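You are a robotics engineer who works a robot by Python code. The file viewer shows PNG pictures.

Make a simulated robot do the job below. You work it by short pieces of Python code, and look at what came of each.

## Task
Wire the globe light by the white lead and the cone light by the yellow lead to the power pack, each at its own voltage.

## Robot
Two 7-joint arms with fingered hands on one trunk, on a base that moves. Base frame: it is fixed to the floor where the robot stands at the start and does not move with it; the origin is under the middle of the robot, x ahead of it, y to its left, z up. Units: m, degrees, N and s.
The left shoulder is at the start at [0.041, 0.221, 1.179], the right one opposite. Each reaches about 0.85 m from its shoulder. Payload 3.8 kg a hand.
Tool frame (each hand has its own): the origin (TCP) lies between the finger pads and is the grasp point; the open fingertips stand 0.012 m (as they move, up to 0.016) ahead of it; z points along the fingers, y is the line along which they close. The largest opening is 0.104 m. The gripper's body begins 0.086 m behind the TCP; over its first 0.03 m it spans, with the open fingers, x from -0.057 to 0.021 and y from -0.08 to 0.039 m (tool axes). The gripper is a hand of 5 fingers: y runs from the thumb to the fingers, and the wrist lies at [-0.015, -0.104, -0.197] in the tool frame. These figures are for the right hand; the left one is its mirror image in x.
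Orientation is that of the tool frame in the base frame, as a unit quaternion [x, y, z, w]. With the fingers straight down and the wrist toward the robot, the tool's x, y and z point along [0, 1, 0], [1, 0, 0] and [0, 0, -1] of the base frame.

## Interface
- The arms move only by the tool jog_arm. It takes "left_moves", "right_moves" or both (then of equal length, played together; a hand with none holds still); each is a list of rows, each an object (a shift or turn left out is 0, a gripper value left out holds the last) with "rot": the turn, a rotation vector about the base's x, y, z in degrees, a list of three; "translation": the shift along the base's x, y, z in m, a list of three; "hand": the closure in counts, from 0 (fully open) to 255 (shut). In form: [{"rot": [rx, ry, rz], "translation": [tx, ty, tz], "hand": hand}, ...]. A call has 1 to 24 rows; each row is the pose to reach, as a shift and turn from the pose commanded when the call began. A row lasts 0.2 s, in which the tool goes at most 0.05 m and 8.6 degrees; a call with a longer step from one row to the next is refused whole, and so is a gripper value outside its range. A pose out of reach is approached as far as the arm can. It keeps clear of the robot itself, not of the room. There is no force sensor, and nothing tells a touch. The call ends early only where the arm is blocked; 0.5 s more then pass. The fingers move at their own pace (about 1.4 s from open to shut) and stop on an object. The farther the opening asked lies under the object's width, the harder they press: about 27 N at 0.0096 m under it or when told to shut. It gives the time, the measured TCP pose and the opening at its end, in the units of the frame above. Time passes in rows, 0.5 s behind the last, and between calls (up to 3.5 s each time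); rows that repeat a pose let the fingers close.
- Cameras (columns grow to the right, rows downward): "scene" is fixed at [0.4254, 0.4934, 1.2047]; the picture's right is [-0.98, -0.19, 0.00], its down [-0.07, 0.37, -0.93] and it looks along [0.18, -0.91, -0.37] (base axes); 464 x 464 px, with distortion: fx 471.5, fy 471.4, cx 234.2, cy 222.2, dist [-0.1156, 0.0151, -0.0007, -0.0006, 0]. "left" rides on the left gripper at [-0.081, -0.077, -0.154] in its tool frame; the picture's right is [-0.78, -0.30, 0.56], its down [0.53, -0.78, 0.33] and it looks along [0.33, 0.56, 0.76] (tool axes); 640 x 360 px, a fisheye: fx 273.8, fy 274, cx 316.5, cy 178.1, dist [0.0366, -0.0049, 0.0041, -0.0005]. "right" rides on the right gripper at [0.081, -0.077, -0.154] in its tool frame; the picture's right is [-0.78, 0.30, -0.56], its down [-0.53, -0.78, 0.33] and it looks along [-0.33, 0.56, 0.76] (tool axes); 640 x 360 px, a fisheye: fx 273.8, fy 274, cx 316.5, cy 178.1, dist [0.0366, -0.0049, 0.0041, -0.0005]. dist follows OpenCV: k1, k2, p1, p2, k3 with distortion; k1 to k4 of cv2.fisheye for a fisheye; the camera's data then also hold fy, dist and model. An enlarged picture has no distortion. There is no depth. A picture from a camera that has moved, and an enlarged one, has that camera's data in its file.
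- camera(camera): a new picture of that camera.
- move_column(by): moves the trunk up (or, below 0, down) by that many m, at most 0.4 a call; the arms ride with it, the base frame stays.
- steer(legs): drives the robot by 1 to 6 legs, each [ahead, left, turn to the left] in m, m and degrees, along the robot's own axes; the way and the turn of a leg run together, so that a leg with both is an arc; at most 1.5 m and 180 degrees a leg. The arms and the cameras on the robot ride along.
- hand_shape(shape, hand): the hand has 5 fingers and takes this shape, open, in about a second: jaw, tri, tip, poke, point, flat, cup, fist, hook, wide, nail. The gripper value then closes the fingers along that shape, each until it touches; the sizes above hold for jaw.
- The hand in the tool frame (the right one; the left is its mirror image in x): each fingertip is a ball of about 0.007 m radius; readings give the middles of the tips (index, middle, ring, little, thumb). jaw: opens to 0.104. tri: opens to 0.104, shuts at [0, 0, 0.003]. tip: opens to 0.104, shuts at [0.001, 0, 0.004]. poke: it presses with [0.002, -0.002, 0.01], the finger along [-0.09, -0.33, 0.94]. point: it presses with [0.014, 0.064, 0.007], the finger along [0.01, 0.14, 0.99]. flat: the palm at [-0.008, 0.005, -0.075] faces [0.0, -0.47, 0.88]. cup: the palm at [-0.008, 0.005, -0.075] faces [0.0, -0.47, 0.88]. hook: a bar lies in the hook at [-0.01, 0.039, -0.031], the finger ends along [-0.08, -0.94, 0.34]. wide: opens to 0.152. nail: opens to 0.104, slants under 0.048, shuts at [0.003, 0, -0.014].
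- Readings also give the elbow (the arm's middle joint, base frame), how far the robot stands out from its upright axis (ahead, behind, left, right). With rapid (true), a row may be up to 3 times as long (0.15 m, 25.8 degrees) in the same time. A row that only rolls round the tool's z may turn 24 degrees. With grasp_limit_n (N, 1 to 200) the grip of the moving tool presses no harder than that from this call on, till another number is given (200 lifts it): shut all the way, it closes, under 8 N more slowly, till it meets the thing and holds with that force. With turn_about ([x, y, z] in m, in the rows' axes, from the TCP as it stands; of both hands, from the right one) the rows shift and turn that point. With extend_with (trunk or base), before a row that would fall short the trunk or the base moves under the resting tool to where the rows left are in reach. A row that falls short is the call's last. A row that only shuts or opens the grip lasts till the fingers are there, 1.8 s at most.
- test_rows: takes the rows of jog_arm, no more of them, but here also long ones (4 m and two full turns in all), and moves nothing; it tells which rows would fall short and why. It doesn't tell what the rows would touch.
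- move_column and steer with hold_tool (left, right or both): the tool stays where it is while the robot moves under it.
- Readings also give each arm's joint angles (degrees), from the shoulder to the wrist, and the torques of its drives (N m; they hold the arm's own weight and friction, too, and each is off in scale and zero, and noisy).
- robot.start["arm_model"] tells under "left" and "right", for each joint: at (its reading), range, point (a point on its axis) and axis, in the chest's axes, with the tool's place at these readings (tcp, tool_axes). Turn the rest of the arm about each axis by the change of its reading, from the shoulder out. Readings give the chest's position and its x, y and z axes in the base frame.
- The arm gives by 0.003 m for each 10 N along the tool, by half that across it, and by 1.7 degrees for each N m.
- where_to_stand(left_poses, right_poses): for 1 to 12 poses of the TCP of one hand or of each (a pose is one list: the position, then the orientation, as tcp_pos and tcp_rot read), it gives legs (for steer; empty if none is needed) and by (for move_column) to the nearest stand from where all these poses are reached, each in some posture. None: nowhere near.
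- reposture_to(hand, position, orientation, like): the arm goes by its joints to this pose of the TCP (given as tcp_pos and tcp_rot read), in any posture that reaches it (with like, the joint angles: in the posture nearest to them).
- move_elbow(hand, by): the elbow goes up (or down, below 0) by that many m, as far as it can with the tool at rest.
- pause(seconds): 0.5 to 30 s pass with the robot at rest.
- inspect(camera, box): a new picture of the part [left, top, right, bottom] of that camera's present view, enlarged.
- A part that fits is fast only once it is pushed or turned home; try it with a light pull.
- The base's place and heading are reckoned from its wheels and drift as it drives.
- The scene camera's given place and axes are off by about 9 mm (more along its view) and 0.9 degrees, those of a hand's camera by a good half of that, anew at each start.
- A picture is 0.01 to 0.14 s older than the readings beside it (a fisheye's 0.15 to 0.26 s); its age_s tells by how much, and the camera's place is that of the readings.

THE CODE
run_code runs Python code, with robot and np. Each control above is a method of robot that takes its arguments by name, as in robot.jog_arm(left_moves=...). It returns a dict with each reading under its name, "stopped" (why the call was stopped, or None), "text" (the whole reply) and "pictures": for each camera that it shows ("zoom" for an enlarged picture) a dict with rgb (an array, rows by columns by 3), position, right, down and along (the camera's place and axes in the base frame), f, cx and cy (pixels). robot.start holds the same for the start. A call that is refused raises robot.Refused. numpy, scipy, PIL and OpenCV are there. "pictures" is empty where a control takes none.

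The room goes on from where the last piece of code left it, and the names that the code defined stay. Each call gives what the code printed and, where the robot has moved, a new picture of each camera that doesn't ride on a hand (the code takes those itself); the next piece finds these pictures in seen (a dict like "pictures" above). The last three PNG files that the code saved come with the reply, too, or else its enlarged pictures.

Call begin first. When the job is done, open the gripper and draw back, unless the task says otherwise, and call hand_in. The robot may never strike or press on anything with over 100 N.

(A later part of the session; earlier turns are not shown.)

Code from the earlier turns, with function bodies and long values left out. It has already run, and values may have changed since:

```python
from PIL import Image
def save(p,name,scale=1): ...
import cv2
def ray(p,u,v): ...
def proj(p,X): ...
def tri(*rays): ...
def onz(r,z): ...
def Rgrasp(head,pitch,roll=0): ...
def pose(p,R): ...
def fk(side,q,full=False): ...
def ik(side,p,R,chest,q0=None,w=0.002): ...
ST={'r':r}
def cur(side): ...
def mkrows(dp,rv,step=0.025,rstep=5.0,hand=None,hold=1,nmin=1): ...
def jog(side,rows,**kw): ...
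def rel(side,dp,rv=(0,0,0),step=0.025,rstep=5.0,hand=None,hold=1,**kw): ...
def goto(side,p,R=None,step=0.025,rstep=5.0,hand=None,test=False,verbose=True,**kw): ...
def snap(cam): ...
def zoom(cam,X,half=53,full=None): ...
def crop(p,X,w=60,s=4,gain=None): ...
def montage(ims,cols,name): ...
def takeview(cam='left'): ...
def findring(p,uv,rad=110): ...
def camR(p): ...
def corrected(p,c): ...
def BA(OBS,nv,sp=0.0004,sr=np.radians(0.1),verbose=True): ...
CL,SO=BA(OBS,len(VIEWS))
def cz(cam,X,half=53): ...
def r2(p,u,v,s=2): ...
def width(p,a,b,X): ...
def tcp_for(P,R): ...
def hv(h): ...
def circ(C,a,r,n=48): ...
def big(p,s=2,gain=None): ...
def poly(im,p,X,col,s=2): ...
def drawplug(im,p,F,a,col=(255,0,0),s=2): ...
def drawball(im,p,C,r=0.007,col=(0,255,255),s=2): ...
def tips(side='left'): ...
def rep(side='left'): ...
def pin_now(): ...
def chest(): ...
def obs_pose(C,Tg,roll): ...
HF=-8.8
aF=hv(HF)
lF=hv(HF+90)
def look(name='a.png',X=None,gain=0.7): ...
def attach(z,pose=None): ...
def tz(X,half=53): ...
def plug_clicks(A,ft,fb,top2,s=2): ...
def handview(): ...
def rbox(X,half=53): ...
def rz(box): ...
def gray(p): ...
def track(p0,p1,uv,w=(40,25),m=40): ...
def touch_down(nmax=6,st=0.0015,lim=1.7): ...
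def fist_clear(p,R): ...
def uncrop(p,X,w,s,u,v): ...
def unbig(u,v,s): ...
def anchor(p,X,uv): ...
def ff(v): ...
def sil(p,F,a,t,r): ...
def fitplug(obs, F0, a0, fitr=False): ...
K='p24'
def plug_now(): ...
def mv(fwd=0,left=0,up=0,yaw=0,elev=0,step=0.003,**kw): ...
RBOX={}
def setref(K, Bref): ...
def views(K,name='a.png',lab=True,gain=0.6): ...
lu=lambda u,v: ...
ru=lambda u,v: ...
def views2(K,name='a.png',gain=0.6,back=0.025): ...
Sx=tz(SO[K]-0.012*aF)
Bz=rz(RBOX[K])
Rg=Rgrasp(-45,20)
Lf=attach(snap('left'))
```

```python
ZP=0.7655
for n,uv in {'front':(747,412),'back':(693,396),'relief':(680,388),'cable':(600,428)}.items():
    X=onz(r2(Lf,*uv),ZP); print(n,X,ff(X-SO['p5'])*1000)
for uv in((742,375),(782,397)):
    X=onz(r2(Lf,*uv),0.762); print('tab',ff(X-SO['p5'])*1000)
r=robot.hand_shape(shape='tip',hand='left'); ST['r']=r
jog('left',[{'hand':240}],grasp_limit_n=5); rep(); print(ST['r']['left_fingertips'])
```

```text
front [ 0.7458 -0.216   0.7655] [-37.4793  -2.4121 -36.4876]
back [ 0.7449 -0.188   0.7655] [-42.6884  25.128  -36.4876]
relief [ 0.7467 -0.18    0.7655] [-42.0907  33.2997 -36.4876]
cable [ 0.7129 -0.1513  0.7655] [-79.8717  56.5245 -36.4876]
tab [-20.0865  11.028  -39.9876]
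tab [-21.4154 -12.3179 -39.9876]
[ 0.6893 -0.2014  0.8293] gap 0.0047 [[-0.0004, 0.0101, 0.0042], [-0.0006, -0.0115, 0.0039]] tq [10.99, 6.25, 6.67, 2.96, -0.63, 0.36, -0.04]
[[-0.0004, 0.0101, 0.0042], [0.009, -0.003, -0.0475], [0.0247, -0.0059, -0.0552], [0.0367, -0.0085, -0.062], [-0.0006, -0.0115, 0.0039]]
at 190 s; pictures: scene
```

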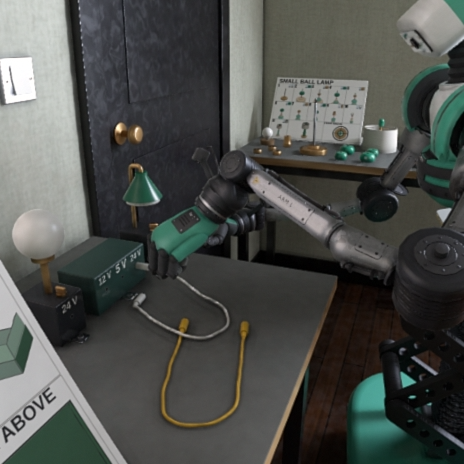

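```python
jog('left',[{'hand':255}],grasp_limit_n=3); rep()
PINCH=np.array([0,-0.001,0.0035])
Rg=Rgrasp(HF,24); P0=SO['p5']-0.0245*aF+0.028*lF; P0[2]=0.7695
goto('left',tcp_for(P0+[-0.01,0,0.075],Rg),Rg)
goto('left',tcp_for(P0+[0,0,0.022],Rg),Rg,step=0.01); print(ff(pin_now()-SO['p5'])*1000)
A=tz(pin_now()); im=big(A,1.5,0.7)
for i in (0,4):
    t=tips()[i].copy(); t[2]=0.768; drawball(im,A,t,s=1.5)
B=cz('right',pin_now()); montage([im,crop(B,pin_now(),160,3,0.6)],2,'a.png')
```

```text
[ 0.6893 -0.2014  0.8293] gap 0.0002 [[-0.0028, 0.005, 0.0039], [-0.0002, -0.0063, 0.0037]] tq [11.03, 6.0, 6.77, 3.07, -0.62, 0.37, -0.04]
left at [ 0.752  -0.1857  0.8474] err [-0.      0.001  -0.0003] rot err 0.26 q [64.5, 36.7, -42.5, 91.0, 13.5, -102.7, 112.1] elbow [0.3739, -0.1104, 0.9302] gap 0.0002
left at [ 0.7628 -0.1859  0.7957] err [0.0008 0.0008 0.001 ] rot err 0.37 q [61.0, 34.7, -43.8, 85.9, 10.5, -96.2, 114.3] elbow [0.368, -0.122, 0.9136] gap 0.0002
[-23.865   28.9304  -9.4864]
at 200 s; pictures: scene, a.png
```

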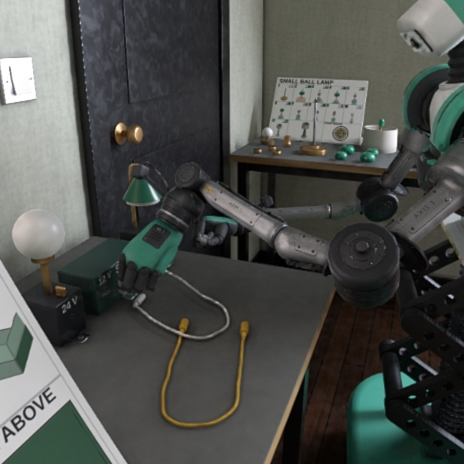

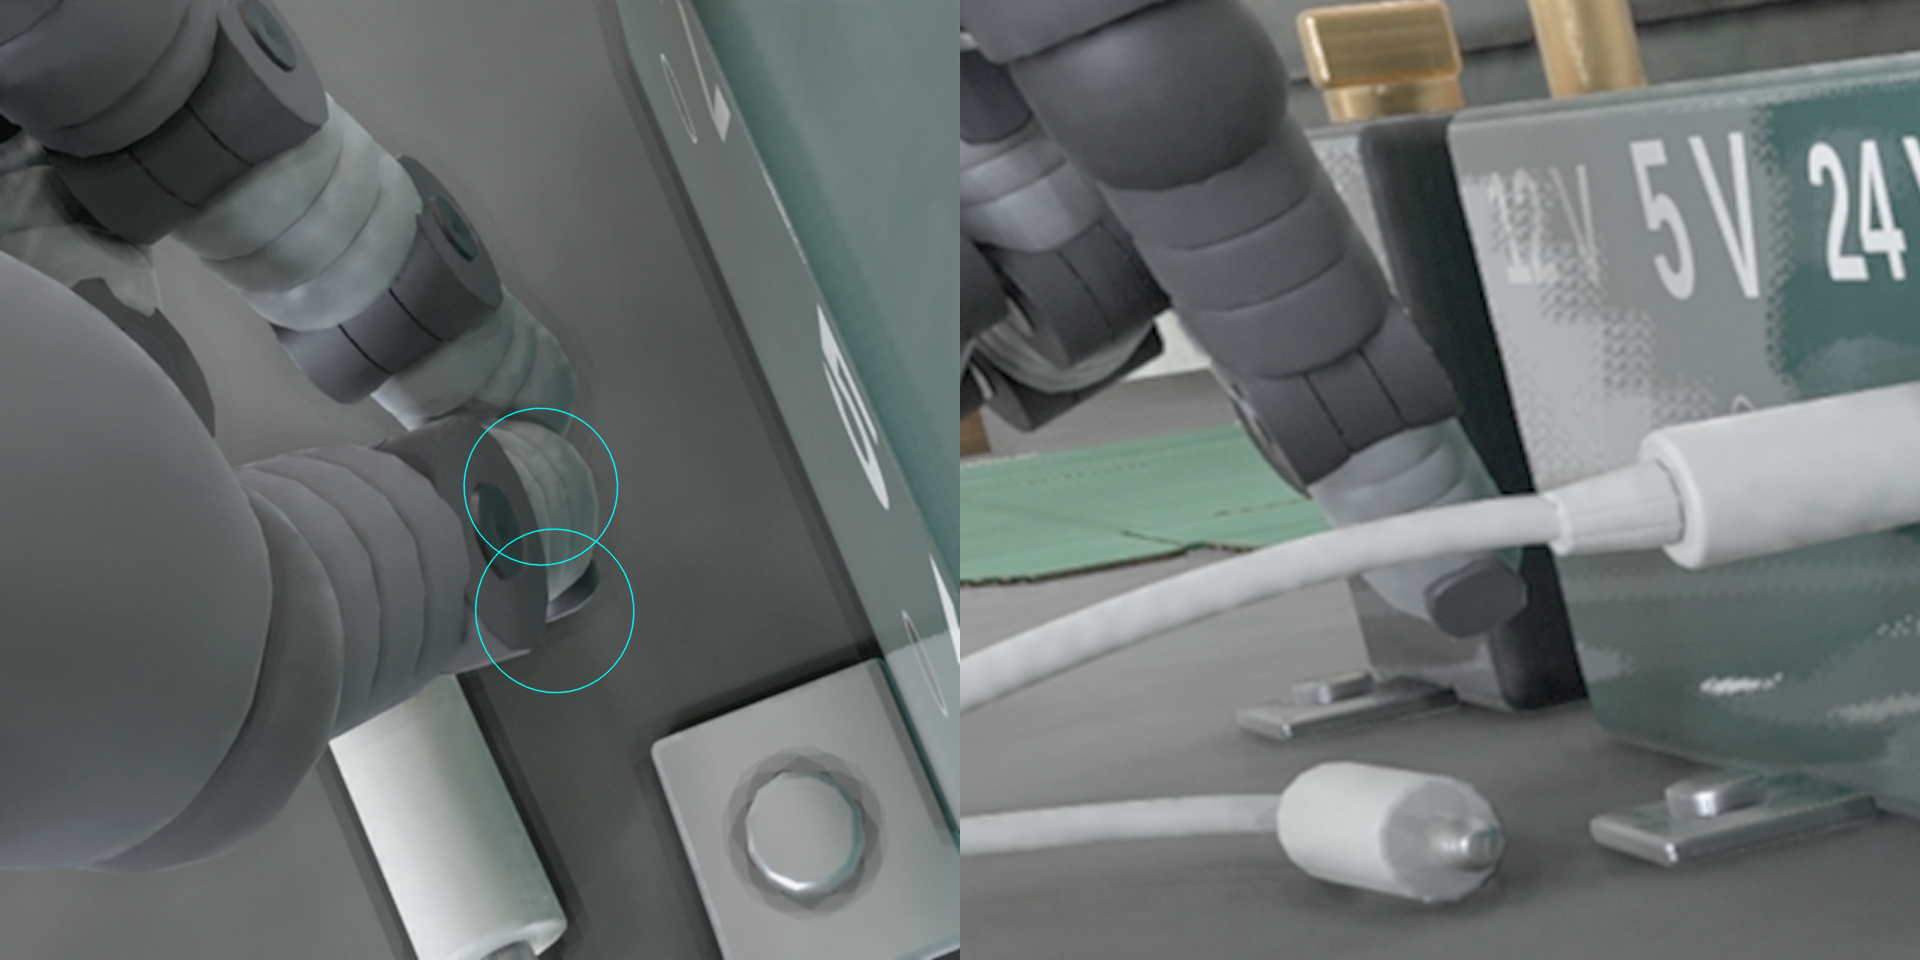

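```python
mv(2,-1,-22.5,step=0.004); rep(); print(pin_now())
mv(-25,4,0,step=0.004); rep()
save(robot.inspect(camera='scene',box=[70,240,230,400])['pictures']['zoom'],'a.png',2)
mv(-20,4,0,step=0.004); rep()
save(robot.inspect(camera='scene',box=[70,240,230,400])['pictures']['zoom'],'b.png',2)
save(snap('left'),'c.png',2)
```

```text
[ 0.7628 -0.1886  0.7731] gap 0.0002 [[-0.0028, 0.005, 0.0039], [-0.0002, -0.0063, 0.0037]] tq [13.66, 3.01, 5.47, 4.18, -0.75, 0.14, -0.06]
[ 0.7641 -0.1898  0.7699]
[ 0.7404 -0.1803  0.7741] gap 0.0002 [[-0.0028, 0.005, 0.0039], [-0.0002, -0.0063, 0.0037]] tq [12.81, 4.09, 5.92, 4.11, -0.69, 0.01, 0.0]
[ 0.7215 -0.1738  0.7721] gap 0.0002 [[-0.0028, 0.005, 0.0039], [-0.0002, -0.0063, 0.0037]] tq [12.27, 4.69, 5.71, 3.84, -0.72, 0.01, -0.06]
at 205 s; pictures: scene, a.png, b.png, c.png
```

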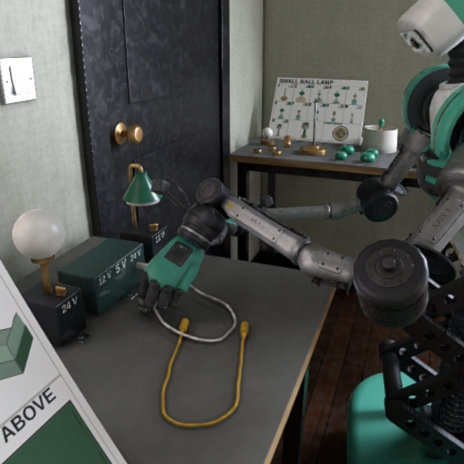

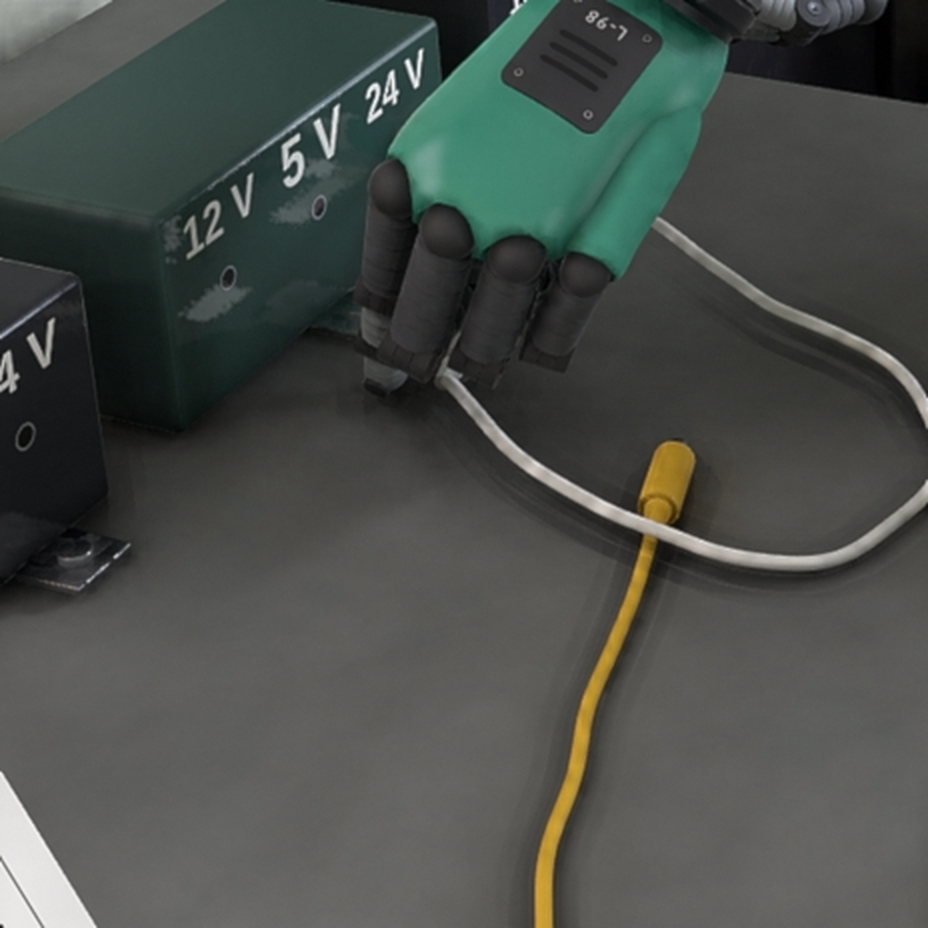

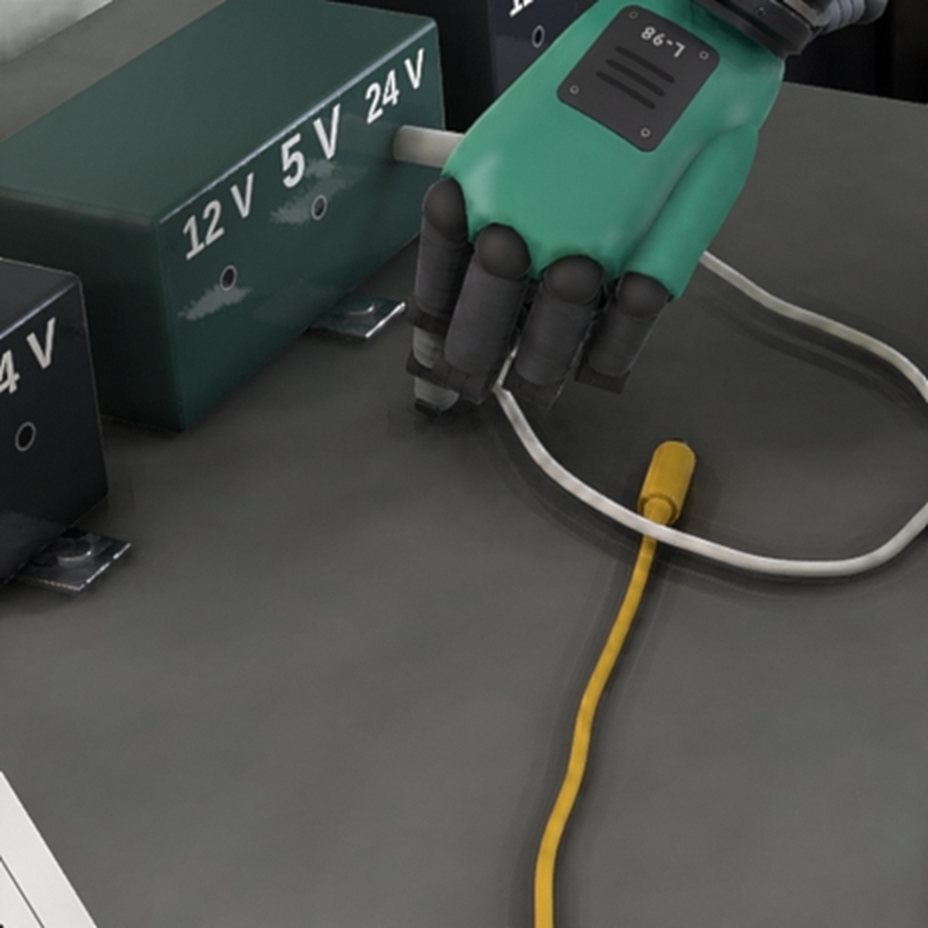

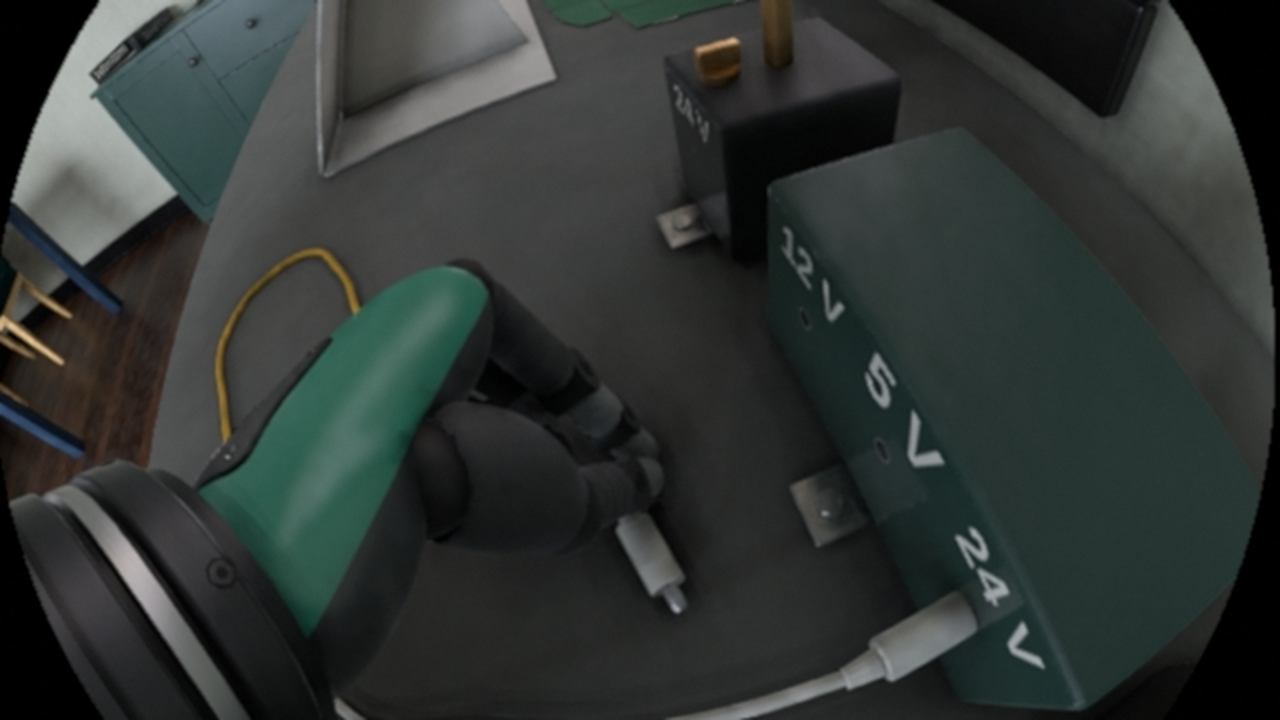

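```python
Lf=attach(snap('left'))
w2F=onz(r2(Lf,668,582),ZP); w2B=onz(r2(Lf,631,520),ZP); h2=np.degrees(np.arctan2(*(w2F-w2B)[[1,0]])); print(w2F,w2B,h2,ff(w2F-SO['p5']))
mv(3,0,0); mv(0,0,70,step=0.01)
r=robot.hand_shape(shape='nail',hand='left'); ST['r']=r
PINCH=np.array([-0.0025,-0.001,-0.014])
def hover(F,h,pitch=20,name='a.png',dz=0.016):
    Rg=Rgrasp(h,pitch); G=F-0.016*hv(h)
    goto('left',tcp_for(G+[0,0,0.065],Rg),Rg,hand=190)
    goto('left',tcp_for(G+[0,0,dz],Rg),Rg,step=0.01); rep()
    A=handview(); im=big(A,2,0.8); drawplug(im,A,F,hv(h))
    for i in (0,4): drawball(im,A,tips()[i])
    Image.fromarray(im).save(name); return A
A=hover(w2F,h2,dz=0.02); save(snap('right'),'b.png',2)
```

```text
[ 0.7133 -0.2152  0.7655] [ 0.7121 -0.19    0.7655] -87.36670211970666 [-0.0698 -0.0066 -0.0365]
left at [ 0.7155 -0.202   0.8171] err [ 0.0019 -0.0004  0.0006] rot err 0.44 q [54.2, 58.7, -36.7, 94.0, 66.5, -58.1, 31.8] elbow [0.2948, -0.0305, 0.9565] gap 0.0271
left at [ 0.7127 -0.201   0.7721] err [-0.0009  0.0006  0.0006] rot err 0.21 q [49.9, 57.5, -37.7, 91.8, 65.3, -52.7, 29.8] elbow [0.2883, -0.0341, 0.9434] gap 0.0271
[ 0.7127 -0.201   0.7721] gap 0.0271 [[-0.0014, 0.0206, -0.0148], [-0.0032, -0.0206, -0.0149]] tq [11.78, 6.89, 7.04, 2.96, -0.04, 0.78, -0.01]
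at 214 s; pictures: scene, a.png, b.png
```

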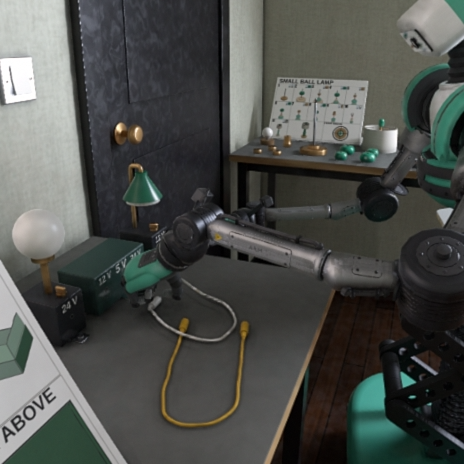

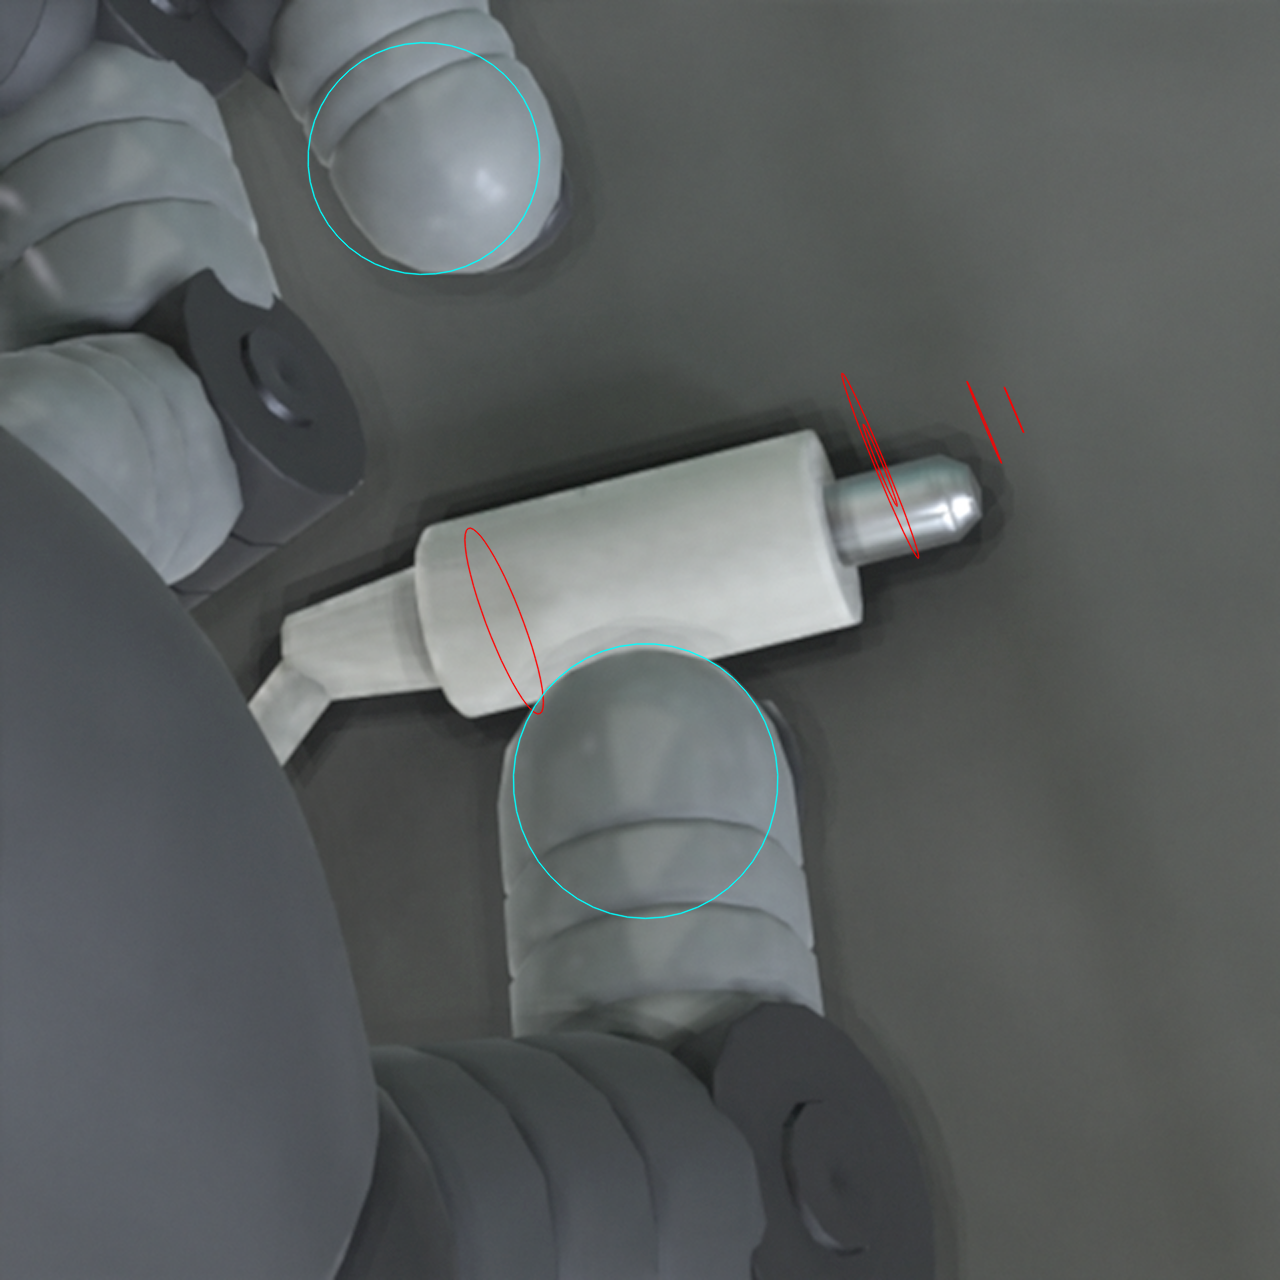

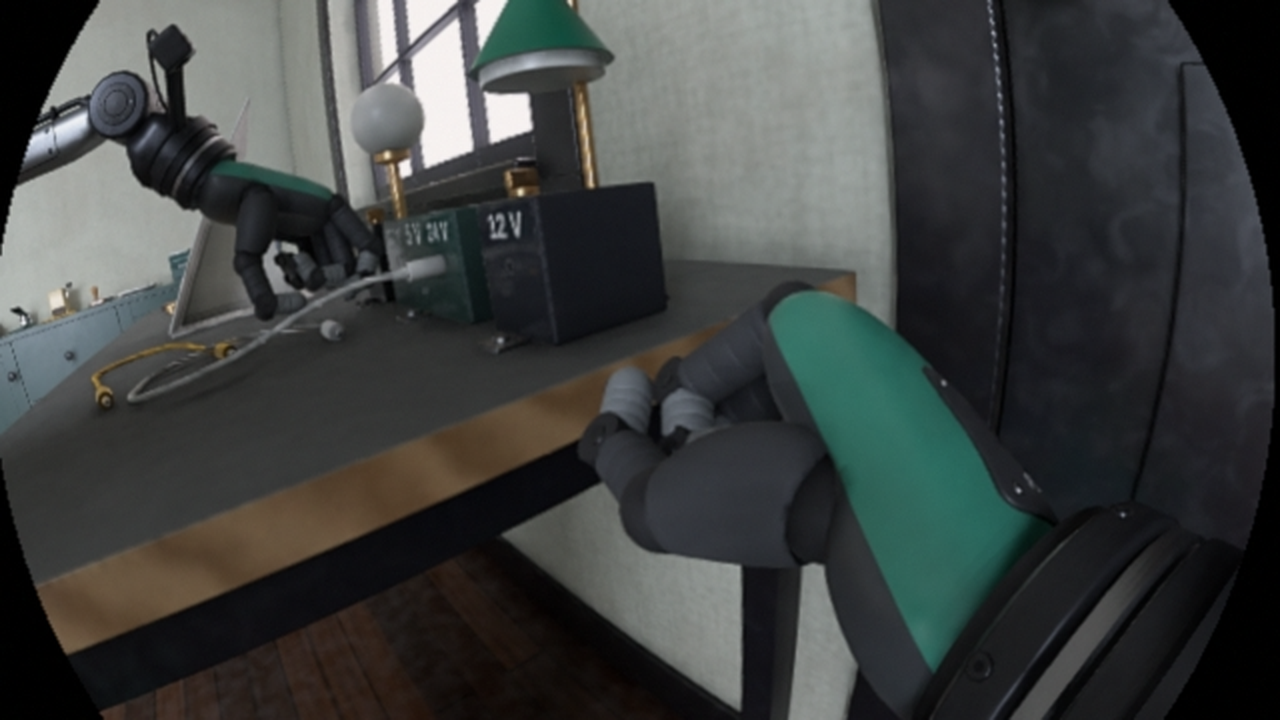

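```python
w2F,h2=plug_clicks(A,(810,430),(862,621),(432,526)); print(w2F,h2)
B=cz('right',w2F); 
S=robot.inspect(camera='scene',box=[120,265,198,343])['pictures']['zoom']
montage([crop(B,w2F,120,4,0.6),cv2.resize(big(S,2,0.7),(960,960))],2,'a.png')
```

```text
[ 0.7106 -0.2114  0.7655] -96.17349852073434
at 214 s; pictures: a.png
```

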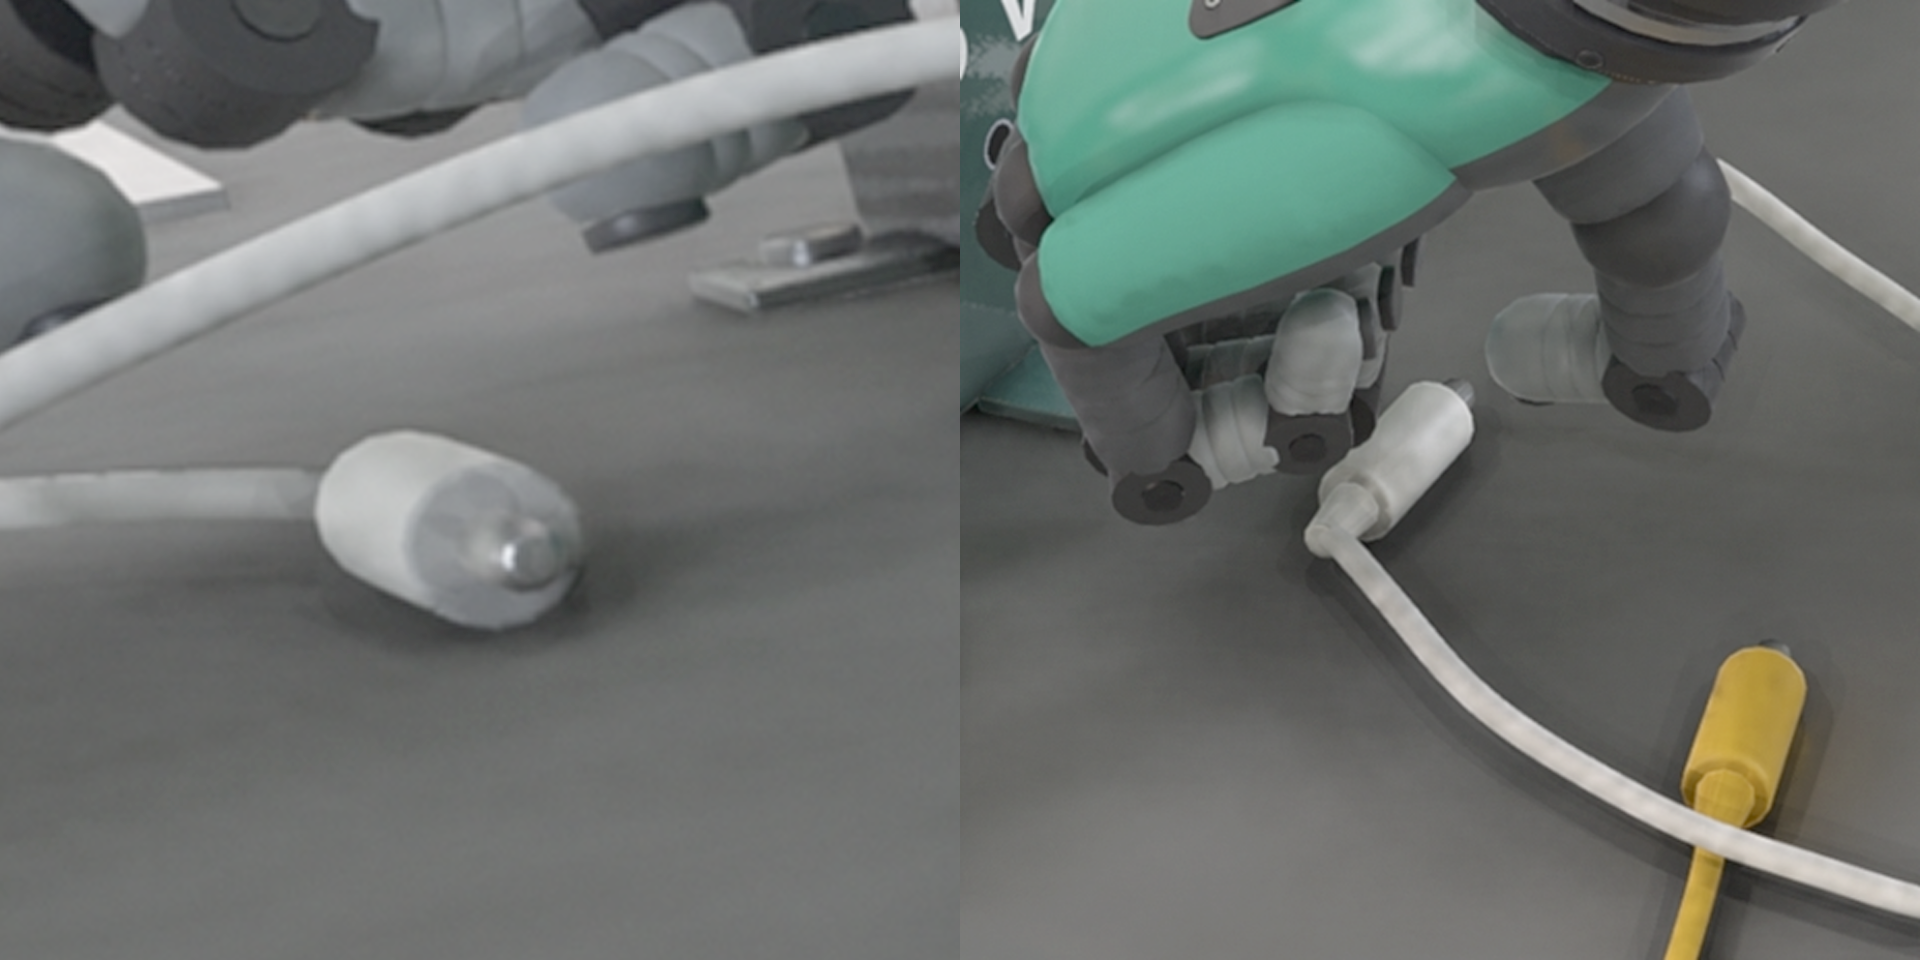

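```python
def descend(F,h,pitch=20,z0=0.7705):
    Rg=Rgrasp(h,pitch); G=F-0.016*hv(h); G=np.array([G[0],G[1],pin_now()[2]])
    goto('left',tcp_for(G,Rg),Rg,step=0.005,rstep=3,verbose=False)
    d=G-pin_now(); rel('left',[d[0]*0.5,d[1]*0.5,z0-pin_now()[2]],step=0.004); print(pin_now(),ST['r']['left_joint torques'])
def steps_down(n=4,st=0.0013):
    for k in range(n):
        rel('left',[0,0,-st],step=0.004); print(pin_now(),ST['r']['left_joint torques'])
def twoview(name='a.png'):
    B=cz('right',pin_now()); montage([big(handview(),1.5,0.8),crop(B,pin_now()-[0,0,0.009],120,4,0.6)],2,name)
descend(w2F,h2); steps_down(3); twoview()
```

```text
[ 0.7135 -0.1953  0.7714] [12.35, 7.88, 7.06, 3.76, 0.33, 0.77, -0.03]
[ 0.7125 -0.1958  0.7698] [12.48, 6.9, 6.87, 3.05, 0.26, 0.66, -0.08]
[ 0.7126 -0.1963  0.7688] [11.69, 7.08, 7.09, 3.4, 0.23, 0.74, -0.05]
[ 0.7105 -0.1951  0.7678] [12.06, 7.08, 6.8, 3.0, 0.19, 0.61, -0.11]
at 218 s; pictures: scene, a.png
```

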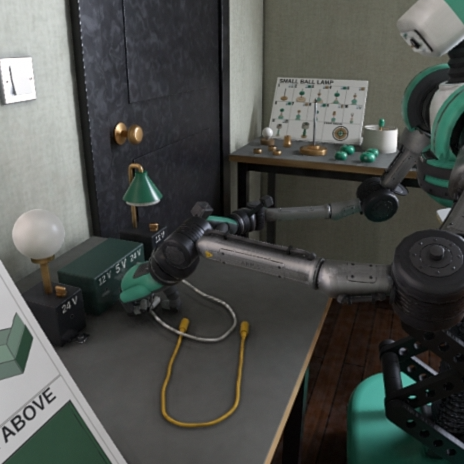

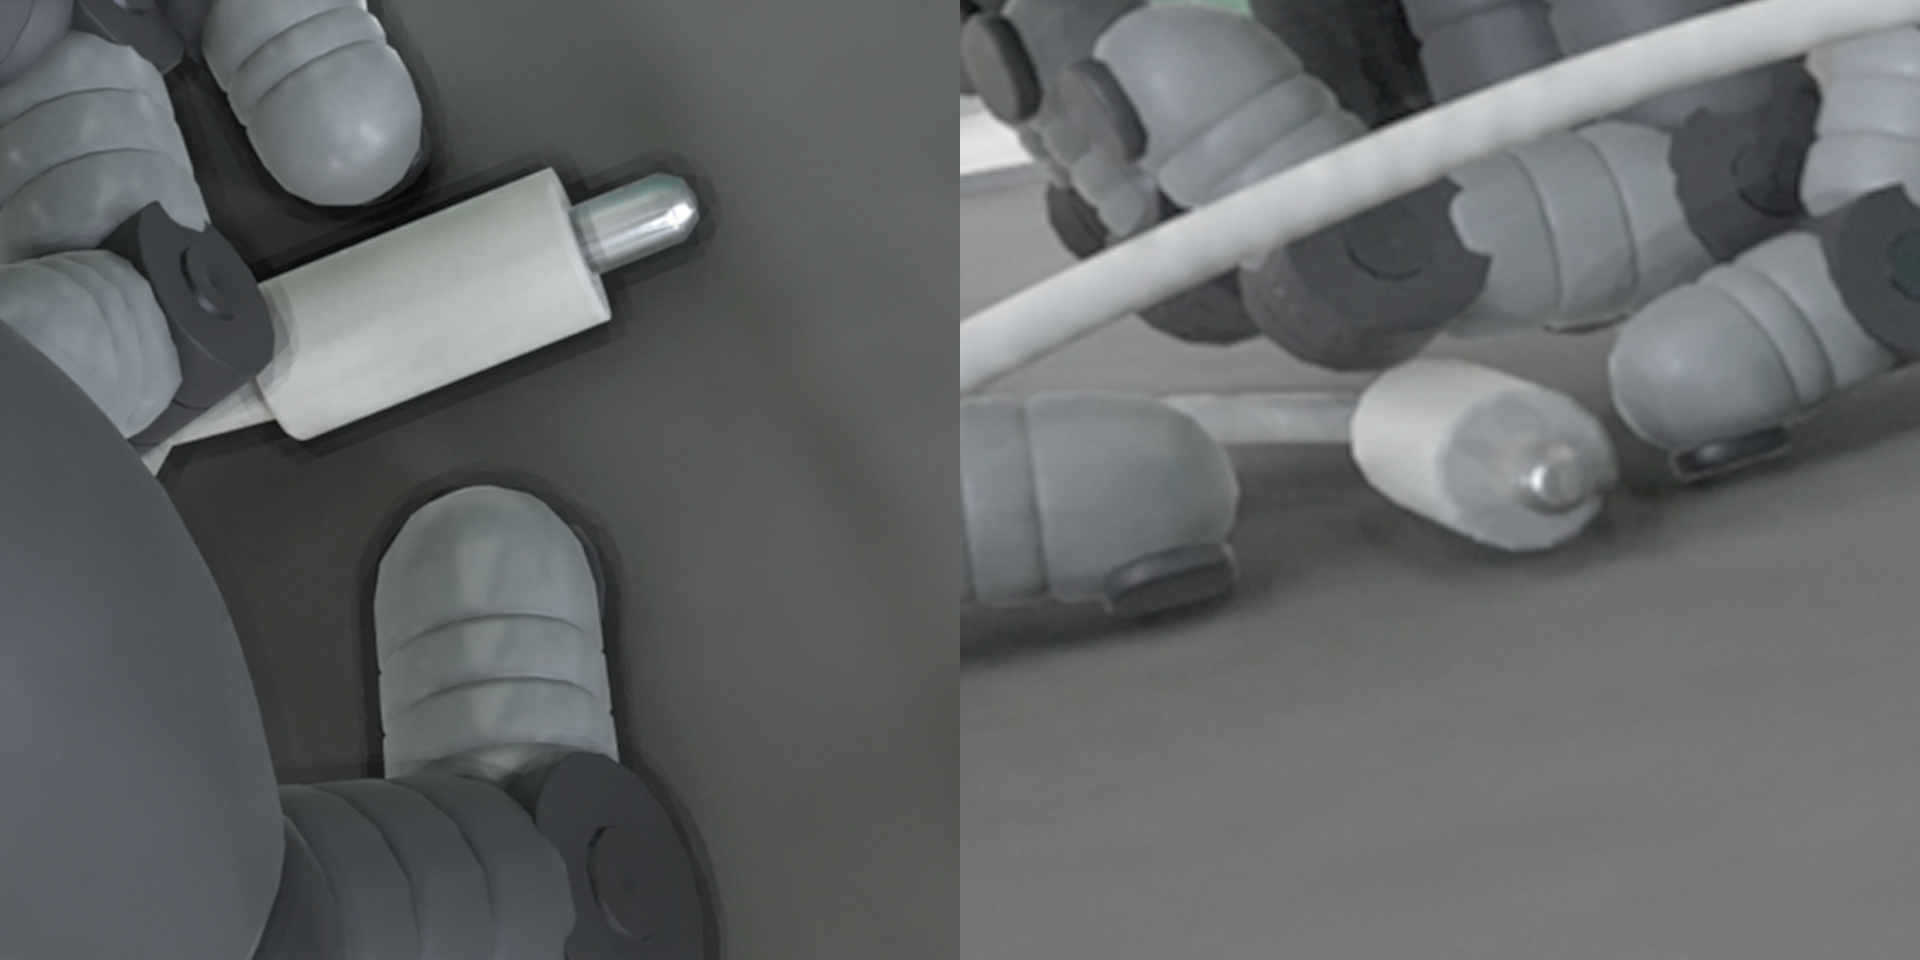

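```python
def center_fix(uv,h):
    d=np.array(uv)-[617,295]; al=(d@[0.917,-0.398])/12.6; pe=-(d@[0.398,0.917])/12.6
    v=(al*hv(h)+pe*hv(h+90))/1000; print('fix',al,pe); return v
v=center_fix((582,244),h2)
rel('left',[v[0]*0.9,v[1]*0.9,0.001],step=0.002); steps_down(2,0.0011)
i0=handview()
jog('left',[{'hand':255}],grasp_limit_n=5); rep()
rel('left',[0,0,0.016],step=0.008); rep()
B=cz('right',pin_now())
montage([big(i0,1,0.8),big(handview(),1,0.8),crop(B,pin_now()-[0,0,0.009],80,4,0.6)],3,'a.png')
```

```text
fix -0.936269841269841 4.817222222222223
[ 0.7164 -0.195   0.768 ] [11.17, 6.79, 6.45, 2.82, 0.15, 0.53, -0.08]
[ 0.7169 -0.1963  0.7668] [11.17, 6.52, 5.98, 2.89, 0.12, 0.43, -0.13]
[ 0.7177 -0.1991  0.7527] gap 0.0089 [[-0.003, 0.0085, -0.0132], [-0.0024, -0.0144, -0.0156]] tq [10.36, 7.37, 5.66, 3.02, 0.07, 0.48, -0.11]
[ 0.7182 -0.1967  0.7678] gap 0.0072 [[-0.003, 0.0085, -0.0132], [-0.003, -0.0143, -0.0147]] tq [12.7, 6.63, 7.3, 3.16, 0.35, 0.62, -0.11]
at 223 s; pictures: scene, a.png
```

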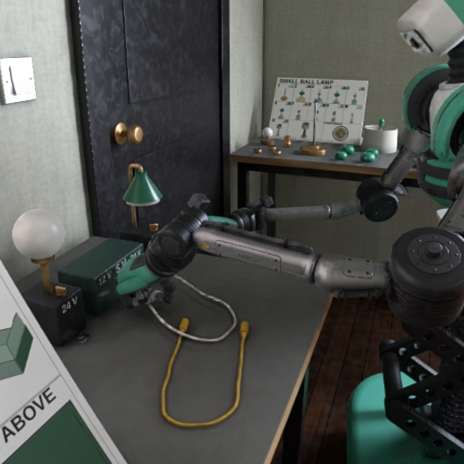

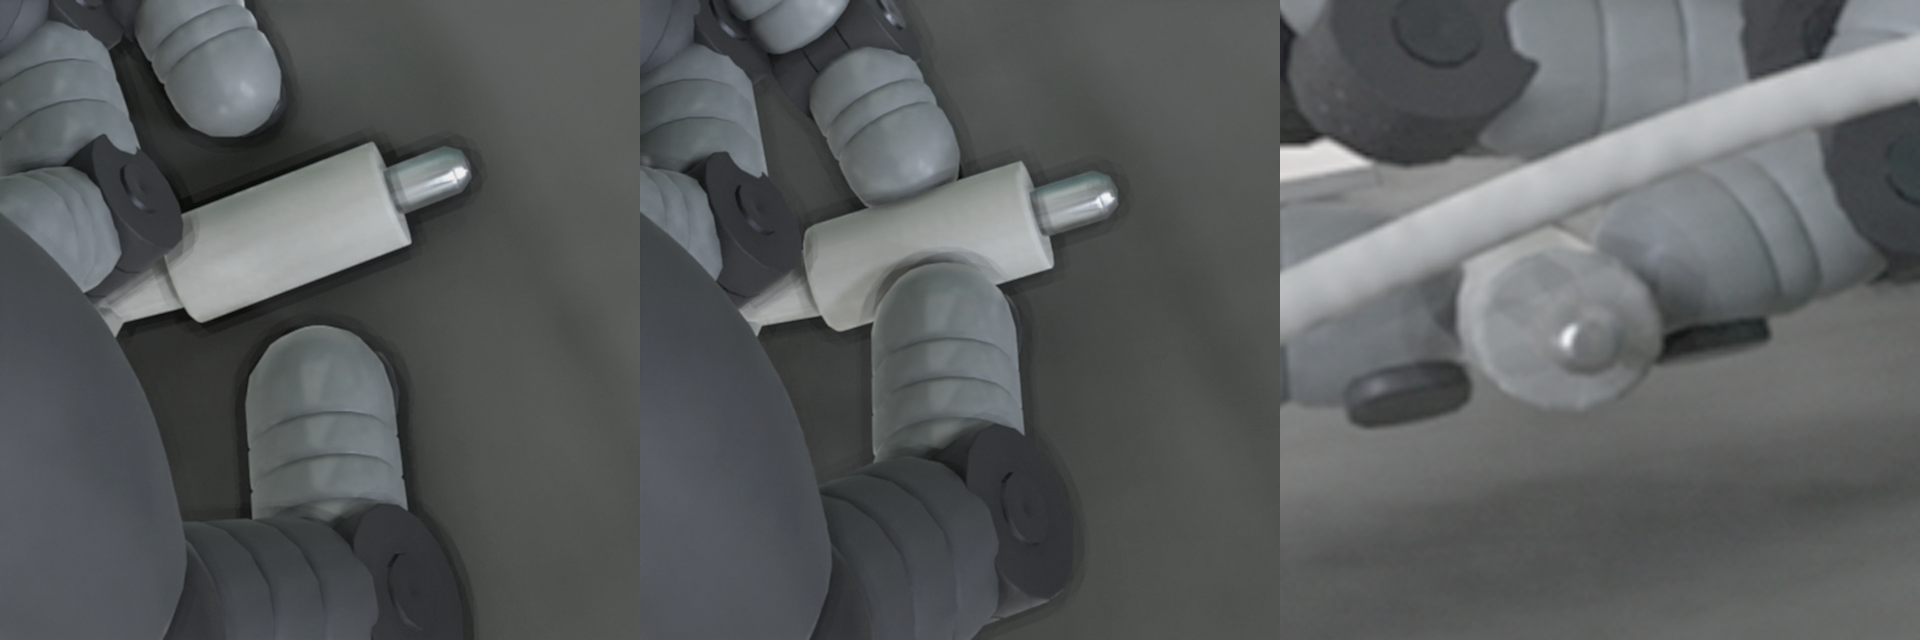

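```python
f0=snap('left'); Rf=snap('right')
pa=attach(f0,(np.array([0.6895,-0.0994,0.9107]),Rgrasp(-50,28))); pb=attach(f0,(np.array([0.6793,-0.1711,0.88]),Rgrasp(-100,15)))
Rf=dict(Rf); Rf['position']=Rf['position']+[0.0024,0,0.0096]
GC,e=tri(r2(pa,716,133),r2(pb,298,243),r2(Rf,388,118)); print(GC,e,ff(GC-SO['globe']),width(pa,(636,133),(797,133),GC)/2)
Rg=Rgrasp(-70,20)
goto('left',tcp_for([0.715,-0.165,0.805],Rg),Rg,step=0.008,rstep=3)
Ri=Rgrasp(HF+4,20,-8)
goto('left',tcp_for(SO['globe']-0.056*aF,Ri),Ri,step=0.008,rstep=3); rep()
K='globe'; Xc=SO[K]-0.02*aF
B=cz('right',Xc); S=tz(Xc)
montage([big(S,1.5,0.6),crop(B,Xc-[0,0,0.011],96,5,0.6)],2,'a.png')
save(robot.inspect(camera='scene',box=[50,265,128,343])['pictures']['zoom'],'b.png',2); save(snap('right'),'c.png',2)
```

```text
[ 0.8445 -0.0845  0.939 ] [0.0032, 0.0012, 0.0036] [ 0.0398 -0.0024  0.1371] 0.03759346914600971
left at [ 0.7155 -0.169   0.791 ] err [-0.0013 -0.0021  0.    ] rot err 0.22 q [49.1, 61.4, -36.7, 97.1, 52.7, -55.8, 53.8] elbow [0.2775, -0.024, 0.9546] gap 0.0072
left at [ 0.7531 -0.0675  0.7894] err [0.0005 0.0011 0.0015] rot err 0.37 q [60.6, 44.5, -36.2, 77.1, 24.5, -89.0, 105.4] elbow [0.3468, -0.0769, 0.9347] gap 0.0072
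[ 0.7531 -0.0675  0.7894] gap 0.0072 [[-0.003, 0.0085, -0.0132], [-0.003, -0.0143, -0.0147]] tq [14.11, 5.65, 5.29, 3.64, -0.65, 0.2, -0.11]
at 230 s; pictures: scene, a.png, b.png, c.png
```

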